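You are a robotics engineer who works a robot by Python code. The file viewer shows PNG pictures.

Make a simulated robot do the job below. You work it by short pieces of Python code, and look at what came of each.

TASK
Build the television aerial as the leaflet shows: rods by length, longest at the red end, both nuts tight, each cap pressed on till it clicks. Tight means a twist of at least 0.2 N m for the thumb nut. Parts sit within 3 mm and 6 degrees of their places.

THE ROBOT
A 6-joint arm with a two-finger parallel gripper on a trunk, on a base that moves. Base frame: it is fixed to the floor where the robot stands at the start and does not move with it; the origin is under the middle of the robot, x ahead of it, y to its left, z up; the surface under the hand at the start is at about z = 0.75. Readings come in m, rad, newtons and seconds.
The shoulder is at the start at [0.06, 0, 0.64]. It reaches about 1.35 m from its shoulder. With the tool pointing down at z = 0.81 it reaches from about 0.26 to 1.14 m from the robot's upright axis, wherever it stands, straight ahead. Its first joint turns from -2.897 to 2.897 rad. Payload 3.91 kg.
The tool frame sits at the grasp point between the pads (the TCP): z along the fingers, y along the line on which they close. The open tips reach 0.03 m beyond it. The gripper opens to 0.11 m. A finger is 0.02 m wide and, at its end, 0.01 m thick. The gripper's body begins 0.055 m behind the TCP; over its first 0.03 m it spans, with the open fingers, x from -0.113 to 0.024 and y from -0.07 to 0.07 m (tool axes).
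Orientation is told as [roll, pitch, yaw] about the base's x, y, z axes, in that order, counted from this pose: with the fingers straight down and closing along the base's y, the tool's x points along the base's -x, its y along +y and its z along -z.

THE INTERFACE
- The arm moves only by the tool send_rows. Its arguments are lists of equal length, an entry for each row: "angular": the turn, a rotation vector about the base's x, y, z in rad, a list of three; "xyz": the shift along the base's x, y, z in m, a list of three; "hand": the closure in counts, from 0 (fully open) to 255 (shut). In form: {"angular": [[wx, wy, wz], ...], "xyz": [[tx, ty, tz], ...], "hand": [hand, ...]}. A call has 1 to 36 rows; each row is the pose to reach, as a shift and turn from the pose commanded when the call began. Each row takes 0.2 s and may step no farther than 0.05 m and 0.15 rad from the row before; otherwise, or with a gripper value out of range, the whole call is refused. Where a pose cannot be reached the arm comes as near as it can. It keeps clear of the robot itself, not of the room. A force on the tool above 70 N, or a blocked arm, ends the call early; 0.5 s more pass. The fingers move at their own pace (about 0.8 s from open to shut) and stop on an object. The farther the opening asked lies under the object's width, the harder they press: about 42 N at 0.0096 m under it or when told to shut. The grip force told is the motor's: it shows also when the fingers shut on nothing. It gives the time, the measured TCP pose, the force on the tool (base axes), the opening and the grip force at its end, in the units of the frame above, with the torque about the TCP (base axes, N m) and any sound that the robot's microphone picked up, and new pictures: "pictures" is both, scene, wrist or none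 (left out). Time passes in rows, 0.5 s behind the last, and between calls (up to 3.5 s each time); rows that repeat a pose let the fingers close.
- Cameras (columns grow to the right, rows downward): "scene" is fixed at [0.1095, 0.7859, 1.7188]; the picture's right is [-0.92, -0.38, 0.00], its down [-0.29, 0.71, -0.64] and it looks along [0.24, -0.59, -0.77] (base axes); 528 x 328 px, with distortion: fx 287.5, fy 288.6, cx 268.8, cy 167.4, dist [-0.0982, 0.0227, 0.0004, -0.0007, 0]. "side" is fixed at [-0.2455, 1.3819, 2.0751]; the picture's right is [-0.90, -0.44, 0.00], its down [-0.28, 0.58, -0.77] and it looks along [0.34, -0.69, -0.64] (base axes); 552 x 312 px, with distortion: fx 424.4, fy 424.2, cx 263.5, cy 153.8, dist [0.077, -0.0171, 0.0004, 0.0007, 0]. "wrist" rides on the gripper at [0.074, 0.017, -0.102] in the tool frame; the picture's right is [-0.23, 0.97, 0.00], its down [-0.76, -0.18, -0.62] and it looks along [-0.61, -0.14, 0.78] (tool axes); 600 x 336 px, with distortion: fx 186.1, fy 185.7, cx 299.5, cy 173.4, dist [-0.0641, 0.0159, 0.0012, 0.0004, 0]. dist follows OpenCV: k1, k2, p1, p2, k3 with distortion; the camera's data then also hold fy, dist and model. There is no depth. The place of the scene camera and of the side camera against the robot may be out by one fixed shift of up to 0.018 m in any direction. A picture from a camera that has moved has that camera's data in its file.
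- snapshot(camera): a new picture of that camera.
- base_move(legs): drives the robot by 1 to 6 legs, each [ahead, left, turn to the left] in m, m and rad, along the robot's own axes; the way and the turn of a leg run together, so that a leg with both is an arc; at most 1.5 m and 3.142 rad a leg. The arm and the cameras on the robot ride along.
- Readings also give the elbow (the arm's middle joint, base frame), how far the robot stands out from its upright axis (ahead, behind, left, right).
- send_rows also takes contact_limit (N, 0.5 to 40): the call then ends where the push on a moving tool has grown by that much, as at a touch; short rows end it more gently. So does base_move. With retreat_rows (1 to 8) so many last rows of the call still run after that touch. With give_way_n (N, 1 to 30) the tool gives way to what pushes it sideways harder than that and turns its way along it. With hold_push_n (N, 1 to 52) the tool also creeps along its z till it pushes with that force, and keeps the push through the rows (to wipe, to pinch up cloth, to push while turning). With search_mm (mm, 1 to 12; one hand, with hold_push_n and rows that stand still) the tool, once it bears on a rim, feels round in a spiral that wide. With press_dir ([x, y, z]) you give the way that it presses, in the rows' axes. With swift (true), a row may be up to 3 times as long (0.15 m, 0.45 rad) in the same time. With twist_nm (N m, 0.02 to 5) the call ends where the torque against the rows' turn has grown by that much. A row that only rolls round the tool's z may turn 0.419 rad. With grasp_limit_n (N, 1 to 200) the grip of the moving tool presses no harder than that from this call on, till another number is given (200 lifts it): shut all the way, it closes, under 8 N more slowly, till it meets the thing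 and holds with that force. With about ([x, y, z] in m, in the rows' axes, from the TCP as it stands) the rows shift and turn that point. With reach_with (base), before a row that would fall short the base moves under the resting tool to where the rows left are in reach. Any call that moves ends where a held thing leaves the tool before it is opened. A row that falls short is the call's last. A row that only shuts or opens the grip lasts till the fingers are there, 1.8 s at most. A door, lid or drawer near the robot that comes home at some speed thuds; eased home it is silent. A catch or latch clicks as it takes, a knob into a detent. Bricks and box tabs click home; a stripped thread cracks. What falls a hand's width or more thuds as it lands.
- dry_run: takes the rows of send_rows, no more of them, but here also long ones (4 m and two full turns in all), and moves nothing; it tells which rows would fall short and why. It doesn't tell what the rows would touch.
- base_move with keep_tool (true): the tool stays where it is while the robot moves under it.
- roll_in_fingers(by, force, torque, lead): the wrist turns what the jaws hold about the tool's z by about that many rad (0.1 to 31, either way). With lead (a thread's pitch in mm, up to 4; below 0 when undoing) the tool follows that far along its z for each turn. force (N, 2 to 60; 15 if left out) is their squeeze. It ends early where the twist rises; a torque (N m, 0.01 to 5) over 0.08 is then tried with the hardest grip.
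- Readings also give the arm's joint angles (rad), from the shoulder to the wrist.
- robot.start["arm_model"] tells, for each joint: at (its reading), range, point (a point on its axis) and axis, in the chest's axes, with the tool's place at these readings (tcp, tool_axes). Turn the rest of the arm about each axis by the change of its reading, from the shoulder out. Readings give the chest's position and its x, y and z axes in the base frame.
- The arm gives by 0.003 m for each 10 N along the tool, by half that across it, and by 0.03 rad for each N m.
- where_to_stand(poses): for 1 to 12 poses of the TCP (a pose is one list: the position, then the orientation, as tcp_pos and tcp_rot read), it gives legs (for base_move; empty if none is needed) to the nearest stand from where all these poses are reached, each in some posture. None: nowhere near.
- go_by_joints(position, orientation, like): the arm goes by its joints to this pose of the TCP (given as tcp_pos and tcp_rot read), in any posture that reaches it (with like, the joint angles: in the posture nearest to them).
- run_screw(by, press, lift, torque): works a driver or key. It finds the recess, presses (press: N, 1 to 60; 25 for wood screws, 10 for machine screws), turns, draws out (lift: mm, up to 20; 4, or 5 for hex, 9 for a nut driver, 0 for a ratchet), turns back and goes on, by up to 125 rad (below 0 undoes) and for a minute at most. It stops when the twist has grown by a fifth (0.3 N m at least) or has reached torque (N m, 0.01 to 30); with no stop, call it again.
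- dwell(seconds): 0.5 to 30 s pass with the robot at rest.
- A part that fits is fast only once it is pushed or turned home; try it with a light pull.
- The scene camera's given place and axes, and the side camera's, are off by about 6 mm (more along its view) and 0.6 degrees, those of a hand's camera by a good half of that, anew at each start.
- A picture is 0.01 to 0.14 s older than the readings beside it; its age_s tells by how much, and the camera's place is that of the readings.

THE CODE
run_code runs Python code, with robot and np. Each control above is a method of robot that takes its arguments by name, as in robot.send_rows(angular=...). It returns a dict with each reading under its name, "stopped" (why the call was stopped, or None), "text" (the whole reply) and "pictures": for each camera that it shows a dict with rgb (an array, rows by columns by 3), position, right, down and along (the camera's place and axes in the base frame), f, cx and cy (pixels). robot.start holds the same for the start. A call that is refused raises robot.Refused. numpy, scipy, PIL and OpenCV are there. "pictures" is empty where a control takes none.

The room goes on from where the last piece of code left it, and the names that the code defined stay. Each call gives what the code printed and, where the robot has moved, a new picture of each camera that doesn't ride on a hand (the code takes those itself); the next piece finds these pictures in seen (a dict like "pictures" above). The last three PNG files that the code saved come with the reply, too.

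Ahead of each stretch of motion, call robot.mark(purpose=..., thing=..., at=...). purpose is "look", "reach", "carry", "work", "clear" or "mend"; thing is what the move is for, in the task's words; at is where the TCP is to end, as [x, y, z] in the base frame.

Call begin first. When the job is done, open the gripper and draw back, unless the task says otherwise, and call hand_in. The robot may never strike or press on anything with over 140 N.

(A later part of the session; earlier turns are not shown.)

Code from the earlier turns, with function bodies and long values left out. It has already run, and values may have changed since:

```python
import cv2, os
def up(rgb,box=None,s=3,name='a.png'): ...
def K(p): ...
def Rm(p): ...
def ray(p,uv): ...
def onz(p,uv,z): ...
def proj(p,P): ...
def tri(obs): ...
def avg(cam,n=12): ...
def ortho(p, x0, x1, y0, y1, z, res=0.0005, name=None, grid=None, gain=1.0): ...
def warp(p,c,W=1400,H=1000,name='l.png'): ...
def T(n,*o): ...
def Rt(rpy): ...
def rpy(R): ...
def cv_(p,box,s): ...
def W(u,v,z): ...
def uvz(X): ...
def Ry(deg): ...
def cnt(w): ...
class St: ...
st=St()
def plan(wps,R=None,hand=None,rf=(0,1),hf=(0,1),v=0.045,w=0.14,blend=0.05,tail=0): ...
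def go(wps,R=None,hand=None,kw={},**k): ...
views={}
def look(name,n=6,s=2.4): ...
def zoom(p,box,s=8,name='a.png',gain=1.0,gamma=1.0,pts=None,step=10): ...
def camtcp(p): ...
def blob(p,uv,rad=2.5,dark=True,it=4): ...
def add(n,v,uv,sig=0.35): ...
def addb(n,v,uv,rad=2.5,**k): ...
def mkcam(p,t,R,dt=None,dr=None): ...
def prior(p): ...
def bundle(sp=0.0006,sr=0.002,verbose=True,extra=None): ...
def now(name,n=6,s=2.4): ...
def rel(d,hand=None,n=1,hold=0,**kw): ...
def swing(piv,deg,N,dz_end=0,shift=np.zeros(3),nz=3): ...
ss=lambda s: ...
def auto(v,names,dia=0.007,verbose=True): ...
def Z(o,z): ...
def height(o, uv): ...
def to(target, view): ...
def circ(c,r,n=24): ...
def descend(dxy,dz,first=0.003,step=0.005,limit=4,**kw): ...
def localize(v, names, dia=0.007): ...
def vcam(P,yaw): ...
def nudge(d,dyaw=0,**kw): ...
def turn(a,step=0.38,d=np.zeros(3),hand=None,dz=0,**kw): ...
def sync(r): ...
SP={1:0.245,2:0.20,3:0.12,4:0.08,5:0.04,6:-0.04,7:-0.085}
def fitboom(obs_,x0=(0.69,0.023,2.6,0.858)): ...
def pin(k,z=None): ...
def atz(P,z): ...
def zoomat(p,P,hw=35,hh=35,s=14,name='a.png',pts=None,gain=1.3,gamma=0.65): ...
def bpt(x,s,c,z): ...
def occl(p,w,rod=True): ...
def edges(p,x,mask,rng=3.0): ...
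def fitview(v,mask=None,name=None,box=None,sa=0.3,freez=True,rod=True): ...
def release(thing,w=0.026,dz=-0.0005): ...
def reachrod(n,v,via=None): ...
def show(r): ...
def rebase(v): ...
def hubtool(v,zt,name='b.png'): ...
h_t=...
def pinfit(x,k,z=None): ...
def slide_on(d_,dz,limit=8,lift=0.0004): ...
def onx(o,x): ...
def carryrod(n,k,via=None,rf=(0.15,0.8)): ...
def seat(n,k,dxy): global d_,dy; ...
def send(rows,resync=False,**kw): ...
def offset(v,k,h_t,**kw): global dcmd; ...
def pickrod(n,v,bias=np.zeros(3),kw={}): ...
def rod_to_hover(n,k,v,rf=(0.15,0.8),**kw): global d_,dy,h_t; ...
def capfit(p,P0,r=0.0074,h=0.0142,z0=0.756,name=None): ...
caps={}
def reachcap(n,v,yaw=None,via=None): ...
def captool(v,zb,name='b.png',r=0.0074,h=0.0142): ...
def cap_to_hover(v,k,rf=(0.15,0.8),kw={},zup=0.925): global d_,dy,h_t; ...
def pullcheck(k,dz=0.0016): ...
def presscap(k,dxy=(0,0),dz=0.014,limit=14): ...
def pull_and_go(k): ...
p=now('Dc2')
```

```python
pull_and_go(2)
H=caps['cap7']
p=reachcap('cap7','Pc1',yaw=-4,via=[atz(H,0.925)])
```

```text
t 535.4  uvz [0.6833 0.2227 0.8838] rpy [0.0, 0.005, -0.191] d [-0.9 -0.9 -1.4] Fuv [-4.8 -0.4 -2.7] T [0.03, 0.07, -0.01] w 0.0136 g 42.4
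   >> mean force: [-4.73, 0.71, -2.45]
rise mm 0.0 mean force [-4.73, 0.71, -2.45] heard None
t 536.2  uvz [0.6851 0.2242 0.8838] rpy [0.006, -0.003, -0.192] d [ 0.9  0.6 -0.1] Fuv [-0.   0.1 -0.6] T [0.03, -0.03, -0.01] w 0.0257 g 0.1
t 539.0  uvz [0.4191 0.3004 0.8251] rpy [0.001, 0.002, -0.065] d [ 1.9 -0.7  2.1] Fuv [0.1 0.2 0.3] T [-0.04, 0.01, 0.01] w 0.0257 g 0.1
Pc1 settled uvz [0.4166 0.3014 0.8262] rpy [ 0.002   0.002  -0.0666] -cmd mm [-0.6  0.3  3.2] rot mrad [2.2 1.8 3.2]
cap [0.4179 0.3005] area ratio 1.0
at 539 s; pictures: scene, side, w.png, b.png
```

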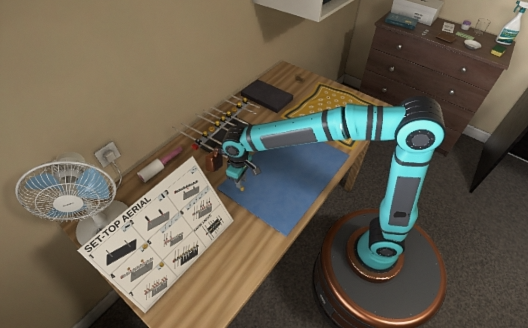

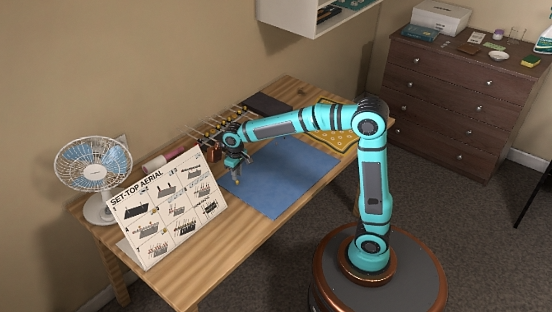

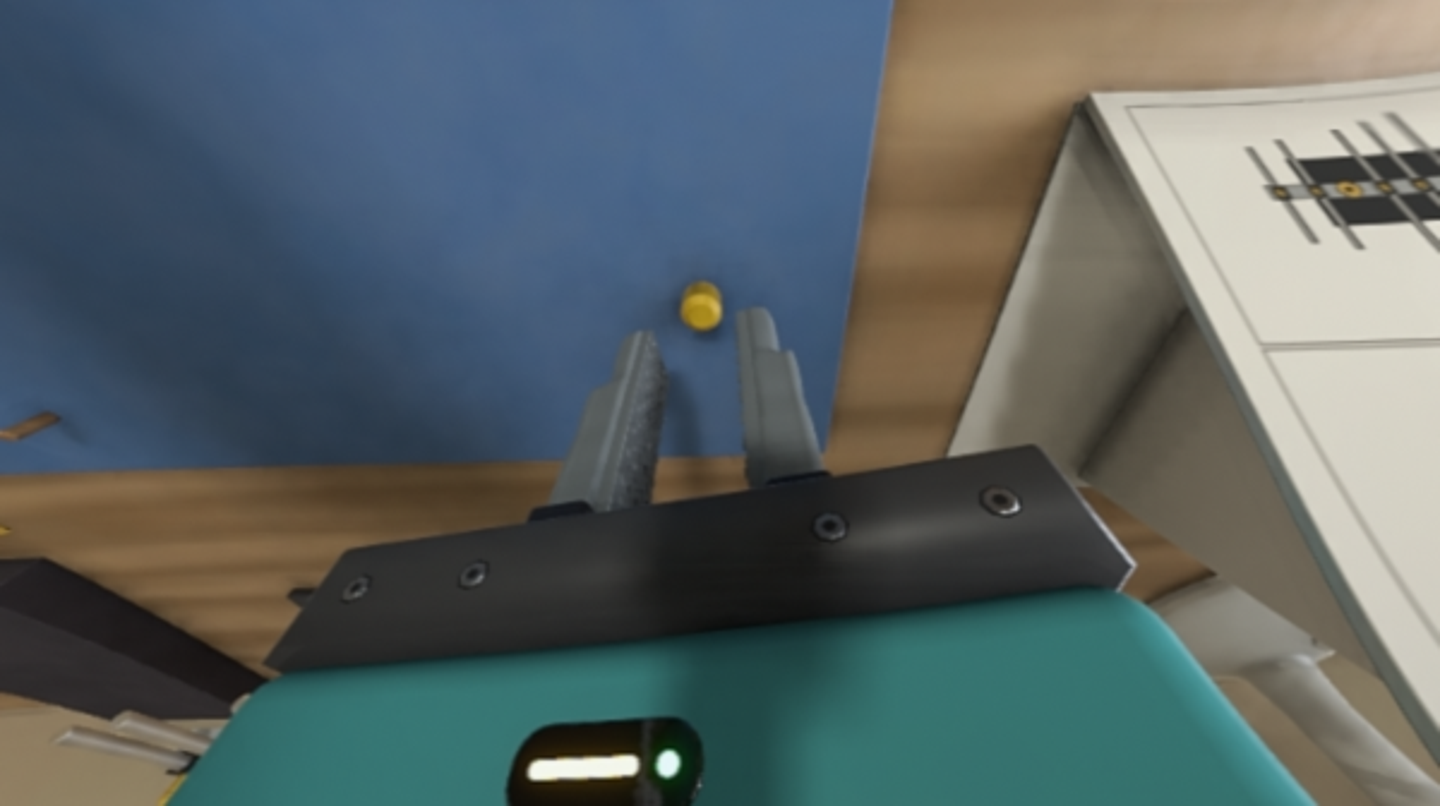

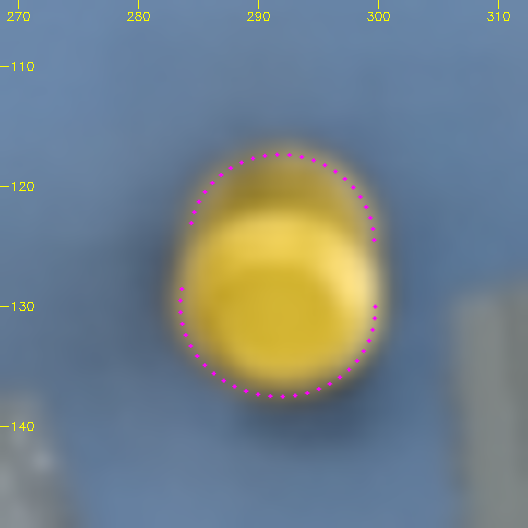

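```python
cap_to_hover('Pc1',1,rf=(0.27,0.88),kw=dict(contact_limit=5),zup=0.935)
p=views['Hc1']; x=p['boom']
pts=np.concatenate([proj(p['cam'],circ(pinfit(x,1),0.003,12)),proj(p['cam'],circ(pinfit(x,1)-[0,0,0.008],0.003,12))])
zoom(p,(255,105,335,165),13,'b.png',1.2,0.8,pts=pts)
```

```text
t 540.9  uvz [0.419  0.2984 0.7875] rpy [0.001, 0.002, -0.065] d [ 0.9 -2.1  1.2] Fuv [0.9 0.4 0.6] T [0.0, -0.04, 0.03] w 0.0256 g 0.0
t 541.7  uvz [0.4189 0.2982 0.7875] rpy [0.0, 0.002, -0.065] d [ 0.9 -2.3  1.2] Fuv [-0.2  0.3  1.6] T [0.0, -0.01, 0.01] w 0.0138 g 42.6
   >> mean force: [0.16, -0.3, 1.19]
Gc1 settled uvz [0.4184 0.2995 0.7871] rpy [-0.0006  0.0034 -0.0668] -cmd mm [ 0.4 -1.   0.8] rot mrad [-0.4  3.4  3. ]
cap in hand x mm -0.4 0.4 zb 0.0313
t 544.8  uvz [0.6823 0.2656 0.9034] rpy [0.003, 0.001, -0.191] d [ 1.2 -1.   0.4] Fuv [ 0.1  1.2 -0.2] T [0.0, 0.0, -0.01] w 0.0138 g 42.1
Hc1 settled uvz [0.6826 0.2651 0.9018] rpy [ 0.0028 -0.0002 -0.1929] -cmd mm [ 1.4 -1.4 -1.2] rot mrad [ 2.7 -0.7  4.4]
cap in hand x mm 0.5 0.4 zb 0.0313
Hc1 fit [0.6922 0.0209 2.8058 0.0009] {'near': (96, 0.25), 'far': (10, 1.54), 'nut0': (34, -0.4), 'nut1': (46, -0.6)} rms 0.35
  to go: u,v,z mm [ -2.7   1.4 -10.1] yaw mrad -2.5 | command to go [-0.3  0.7]
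t 545.4  uvz [0.6806 0.2672 0.8969] rpy [0.003, 0.002, -0.191] d [ 1.  -0.4  0.5] Fuv [ 0.2 -0.4  0. ] T [0.01, -0.02, 0.02] w 0.0138 g 42.2
Hc1_2 settled uvz [0.6803 0.2672 0.8964] rpy [ 0.0025  0.0001 -0.1937] -cmd mm [ 0.7 -0.3 -0. ] rot mrad [ 2.5 -0.4  3.5]
Hc1_2 fit [ 0.6926  0.0218  2.7737 -0.001 ] {'near': (95, 0.28), 'far': (12, 1.21), 'nut0': (20, -0.61), 'nut1': (39, 0.03)} rms 0.32
  to go: u,v,z mm [ 0.1  0.2 -6.6] yaw mrad -2.2 | command to go [ 1.2 -0.3]
at 545 s; pictures: scene, side, w.png, a.png, b.png
```

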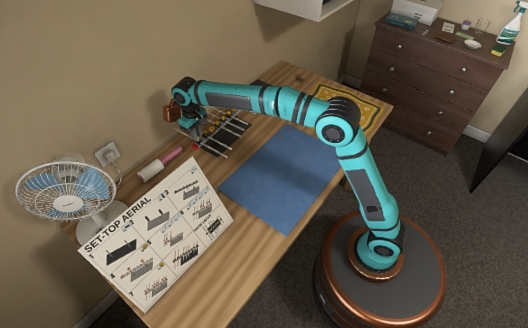

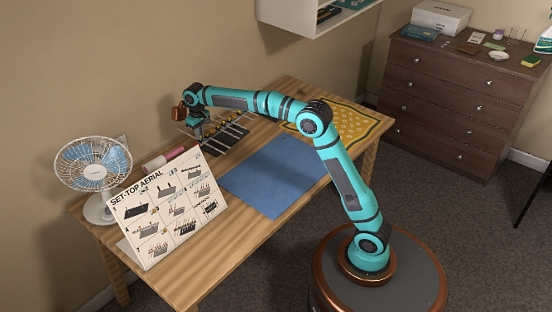

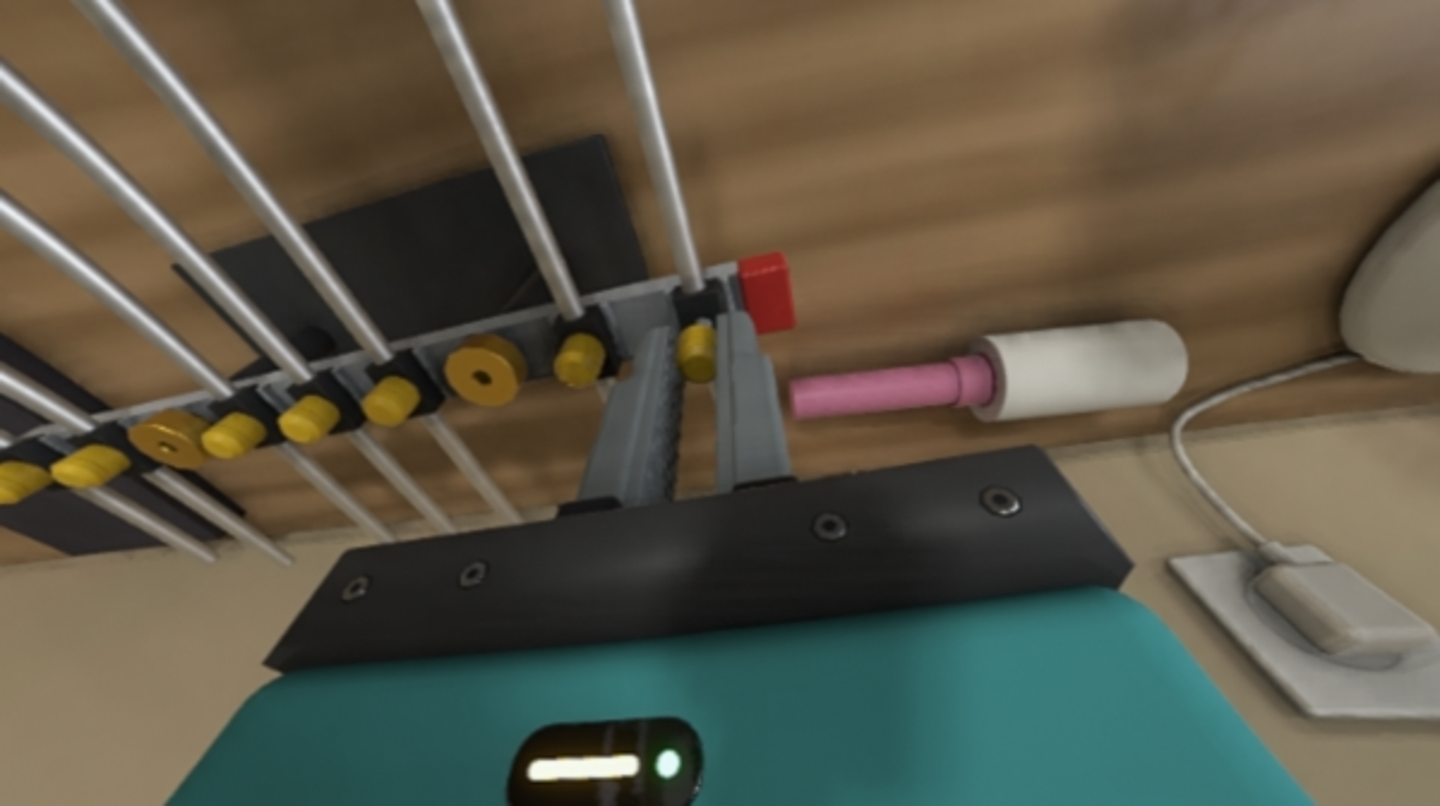

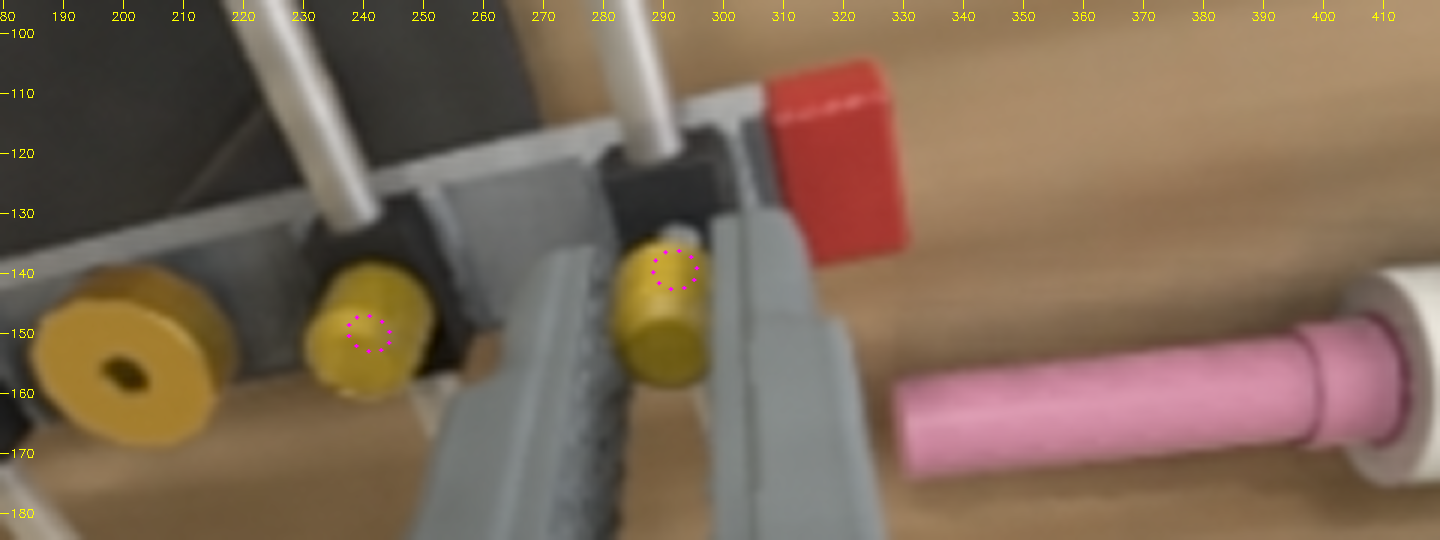

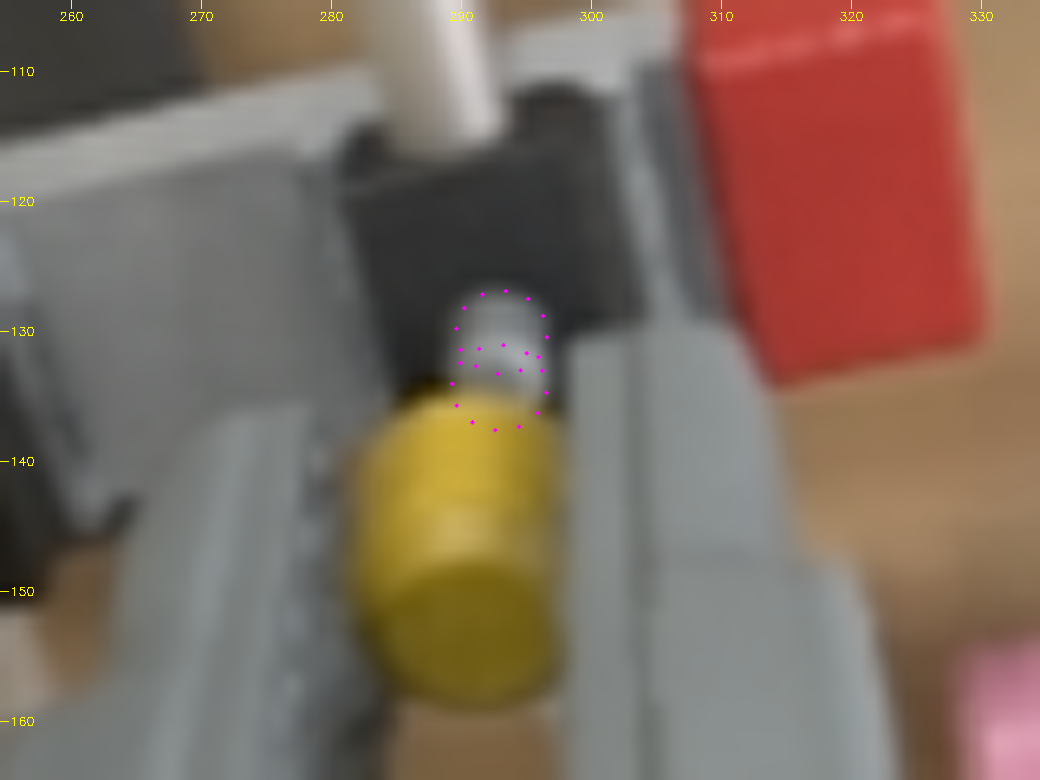

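```python
descend(W(-0.0001,0.0003,0),0.021,first=0.003,step=0.002,limit=9)
p=now('Dc1'); d_,dy=offset('Dc1',1,h_t,rod=False)
zoom(p,(220,95,380,185),8,'a.png',1.2,0.8)
```

```text
t 548.2 STOP uvz [0.6808 0.2679 0.885 ] rpy [0.003, 0.001, -0.191] d [ 1.3 -0.   9.6] Fuv [-1.   0.4 -0.2] T [0.02, 0.05, -0.01] w 0.0138 g 42.8
   >> heard: snap
   >> stopped in row 11: the force on the tool changed by as much as was asked; the commanded pose now lies on the row's line, as far along as the
Dc1 settled uvz [0.6801 0.2686 0.884 ] rpy [ 0.0009  0.0011 -0.1938] -cmd mm [ 0.6  0.7 -1. ] rot mrad [1.1 0.9 3.4]
Dc1 fit [ 0.6928  0.0219  2.8545 -0.0013] {'near': (95, 0.27), 'far': (18, 0.75), 'nut0': (17, -0.37), 'nut1': (39, 0.16)} rms 0.38
  to go: u,v,z mm [ 0.2 -1.   5.6] yaw mrad -0.7 | command to go [ 1.3 -0.6]
at 548 s; pictures: scene, side, w.png, a.png
```

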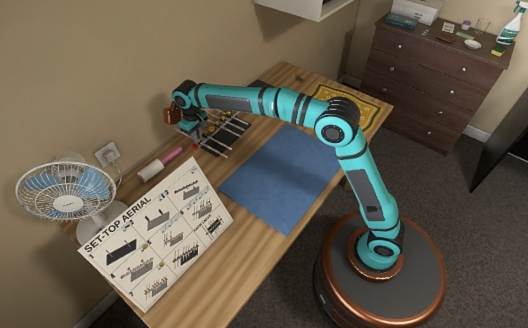

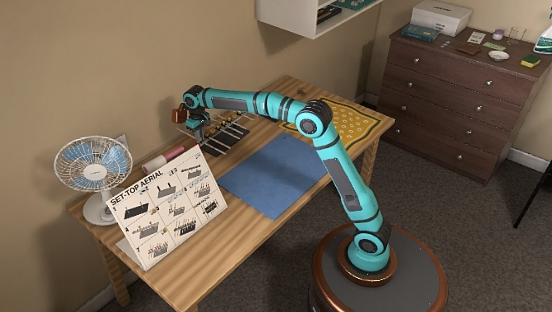

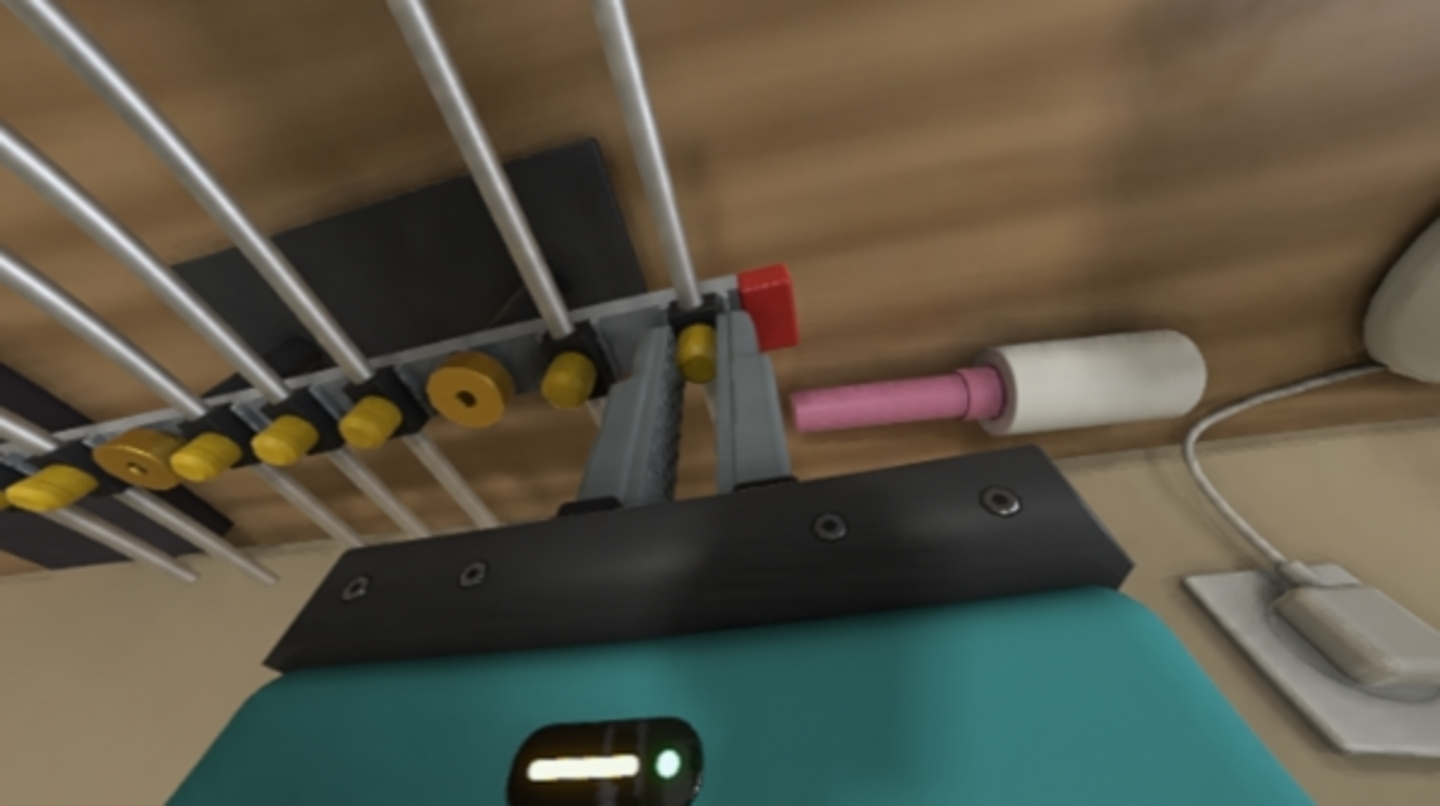

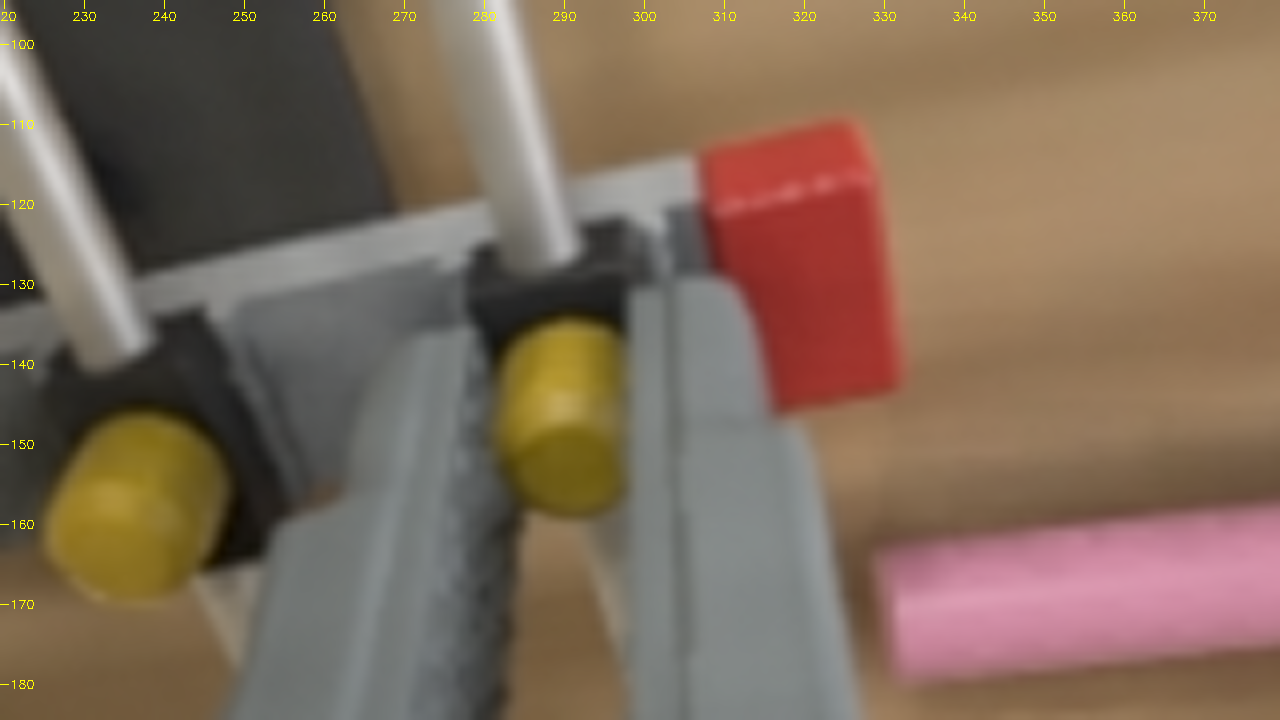

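```python
pull_and_go(1)
T=W(0.66,0.11,1.03)
robot.mark(purpose='clear',thing='the finished aerial',at=T.tolist())
go([atz(st.P,0.97),T],None,cnt(0.06),blend=0.05,hf=(0.4,1))
p=now('F1')
```

```text
t 549.0  uvz [0.6807 0.2679 0.885 ] rpy [0.002, -0.001, -0.191] d [ 1.2  0.1 -1.3] Fuv [ 1.3 -1.9 -5.1] T [-0.02, 0.02, -0.01] w 0.0138 g 41.7
   >> mean force: [0.17, -0.58, -3.88]
rise mm 0.0 mean force [0.17, -0.58, -3.88] heard None
t 549.7  uvz [0.6802 0.2685 0.886 ] rpy [0.002, 0.001, -0.191] d [0.7 0.7 0.2] Fuv [ 0.3  0.4 -0.6] T [-0.02, 0.02, 0.02] w 0.0256 g 0.1
t 552.4  uvz [0.6619 0.1096 1.0281] rpy [-0.001, 0.004, -0.19] d [ 1.9 -0.4 -1.9] Fuv [1.1 0.7 0.4] T [0.02, -0.02, -0.04] w 0.0602 g 0.1
F1 settled uvz [0.6617 0.1093 1.0293] rpy [-0.0008  0.0008 -0.1946] -cmd mm [ 1.7 -0.7 -0.7] rot mrad [-0.6  1.   2.6]
at 552 s; pictures: scene, side, w.png
```

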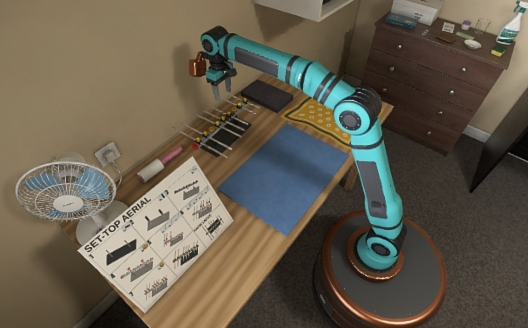

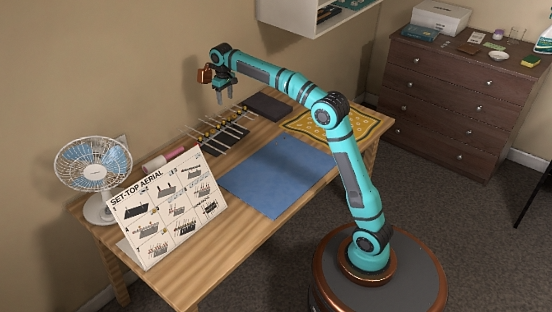

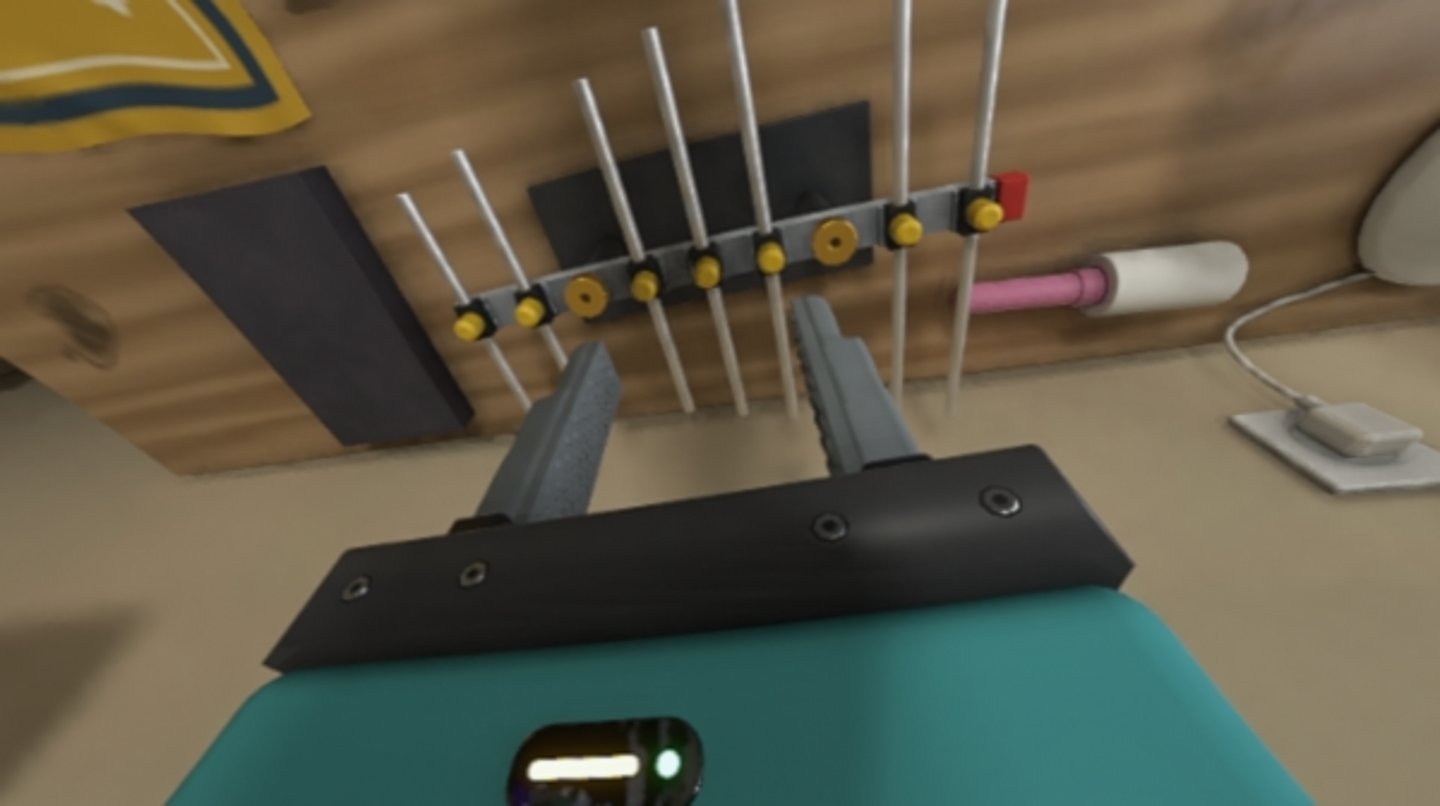

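```python
p=views['F1']; x=fitview('F1',rod=False); C=p['cam']
Ls={1:.32,2:.295,3:.27,4:.245,5:.22,6:.195,7:.17}
a=np.radians(x[2]); e=W(np.cos(a),np.sin(a),0)
pts=[]
for k in SP:
    c=pinfit(x,k)
    pts+= [proj(C,np.array([atz(c,0.846+x[3])+e*s for s in np.linspace(-Ls[k]/2,Ls[k]/2,13)]))]
    pts+= [proj(C,circ(atz(c,c[2]-0.007+0.0122),0.0074,12))]
zoom(p,(150,0,450,185),4.7,'a.png',1.2,0.8,pts=np.concatenate(pts))
from PIL import Image
def avg(cam,n=8): return np.mean([robot.snapshot(camera=cam)['pictures'][cam]['rgb'].astype(float) for i in range(n)],0)
s=avg('scene'); s0=robot.start['pictures']['scene']['rgb']
im=np.concatenate([cv2.resize(s0[40:328,0:420],None,fx=2.2,fy=2.2,interpolation=cv2.INTER_CUBIC),cv2.resize(s[40:328,0:420].astype(np.uint8),None,fx=2.2,fy=2.2,interpolation=cv2.INTER_CUBIC)],1)
Image.fromarray(im).save('b.png')
print([k for k in views])
```

```text
F1 fit [0.6929 0.0223 2.6525 0.0004] {'near': (92, -0.2), 'far': (24, 0.59), 'nut0': (46, 0.02), 'nut1': (46, 0.04)} rms 0.2
['W0', 'W1', 'W2', 'W3', 'W4', 'W5', 'W6', 'W7', 'W8', 'W9', 'W10', 'W11', 'W12', 'W13', 'W14', 'W15', 'W16', 'W17', 'W18', 'W19', 'W20', 'W21', 'W22', 'W23', 'W24', 'W25', 'W26', 'W27', 'W28', 'W29', 'W30', 'W31', 'W32', 'W33', 'W34', 'W35', 'W36', 'W37', 'W38', 'W39', 'GA', 'HA', 'HA2', 'HA3', 'PC', 'GC', 'HC', 'HC2', 'HC3', 'PB', 'GB', 'HB', 'HB2', 'HB3', 'PE', 'GE', 'HE', 'HE2', 'HE3', 'HE4', 'PF', 'GF', 'HF', 'HF2', 'HF3', 'PD', 'GD', 'HD', 'HD2', 'HD3', 'PG', 'GG', 'HG', 'HG2', 'HG3', 'Pc1', 'Gc7', 'Hc7', 'Hc7_2', 'Hc7_3', 'Hc7_4', 'Hc7_5', 'Hc7_6', 'Hc7_7', 'Pc6', 'Gc6', 'Hc6', 'Hc6_2', 'Dc6', 'Pc5', 'Gc5', 'Hc5', 'Hc5_2', 'Dc5', 'Sc5', 'Pc4', 'Gc4', 'Hc4', 'Hc4_2', 'Dc4', 'Pc3', 'Gc3', 'Hc3', 'Hc3_2', 'Dc3', 'Pc2', 'Gc2', 'Hc2', 'Hc2_2', 'Dc2', 'Gc1', 'Hc1', 'Hc1_2',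 'Dc1', 'F1']
at 552 s; pictures: a.png, b.png
```

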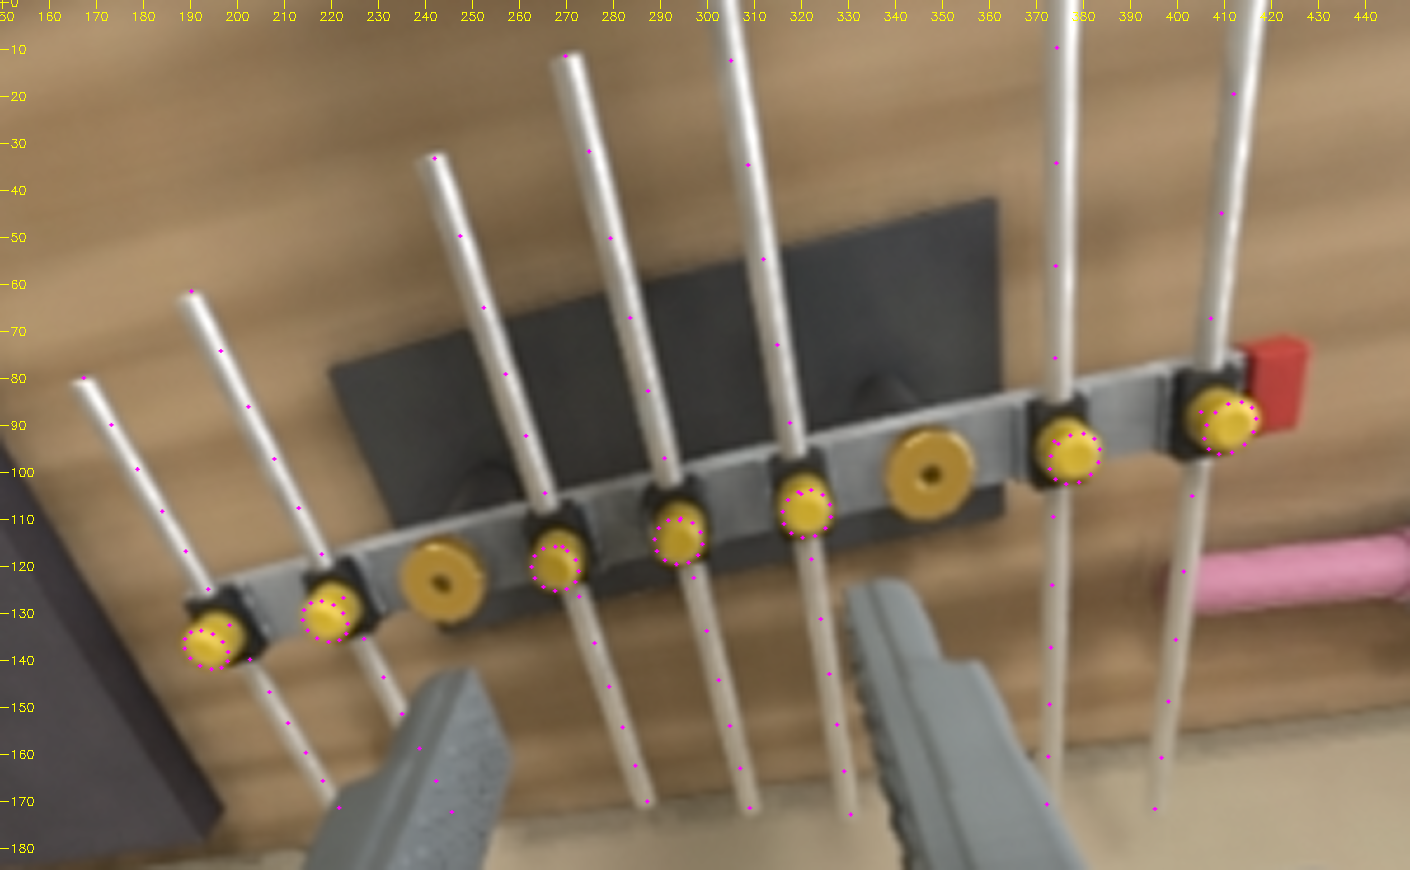

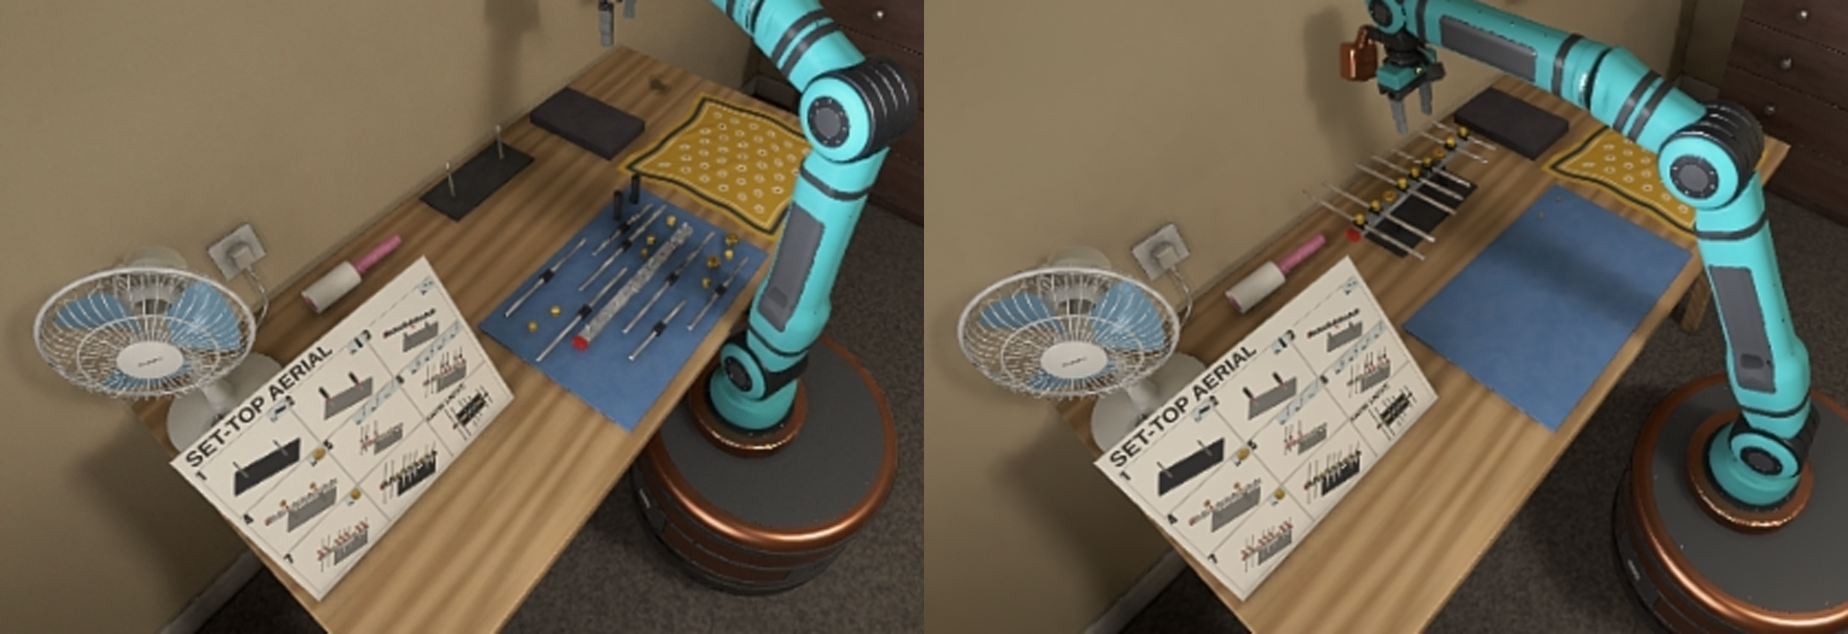

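Request:
hand_in()

```text
Handed in.
```

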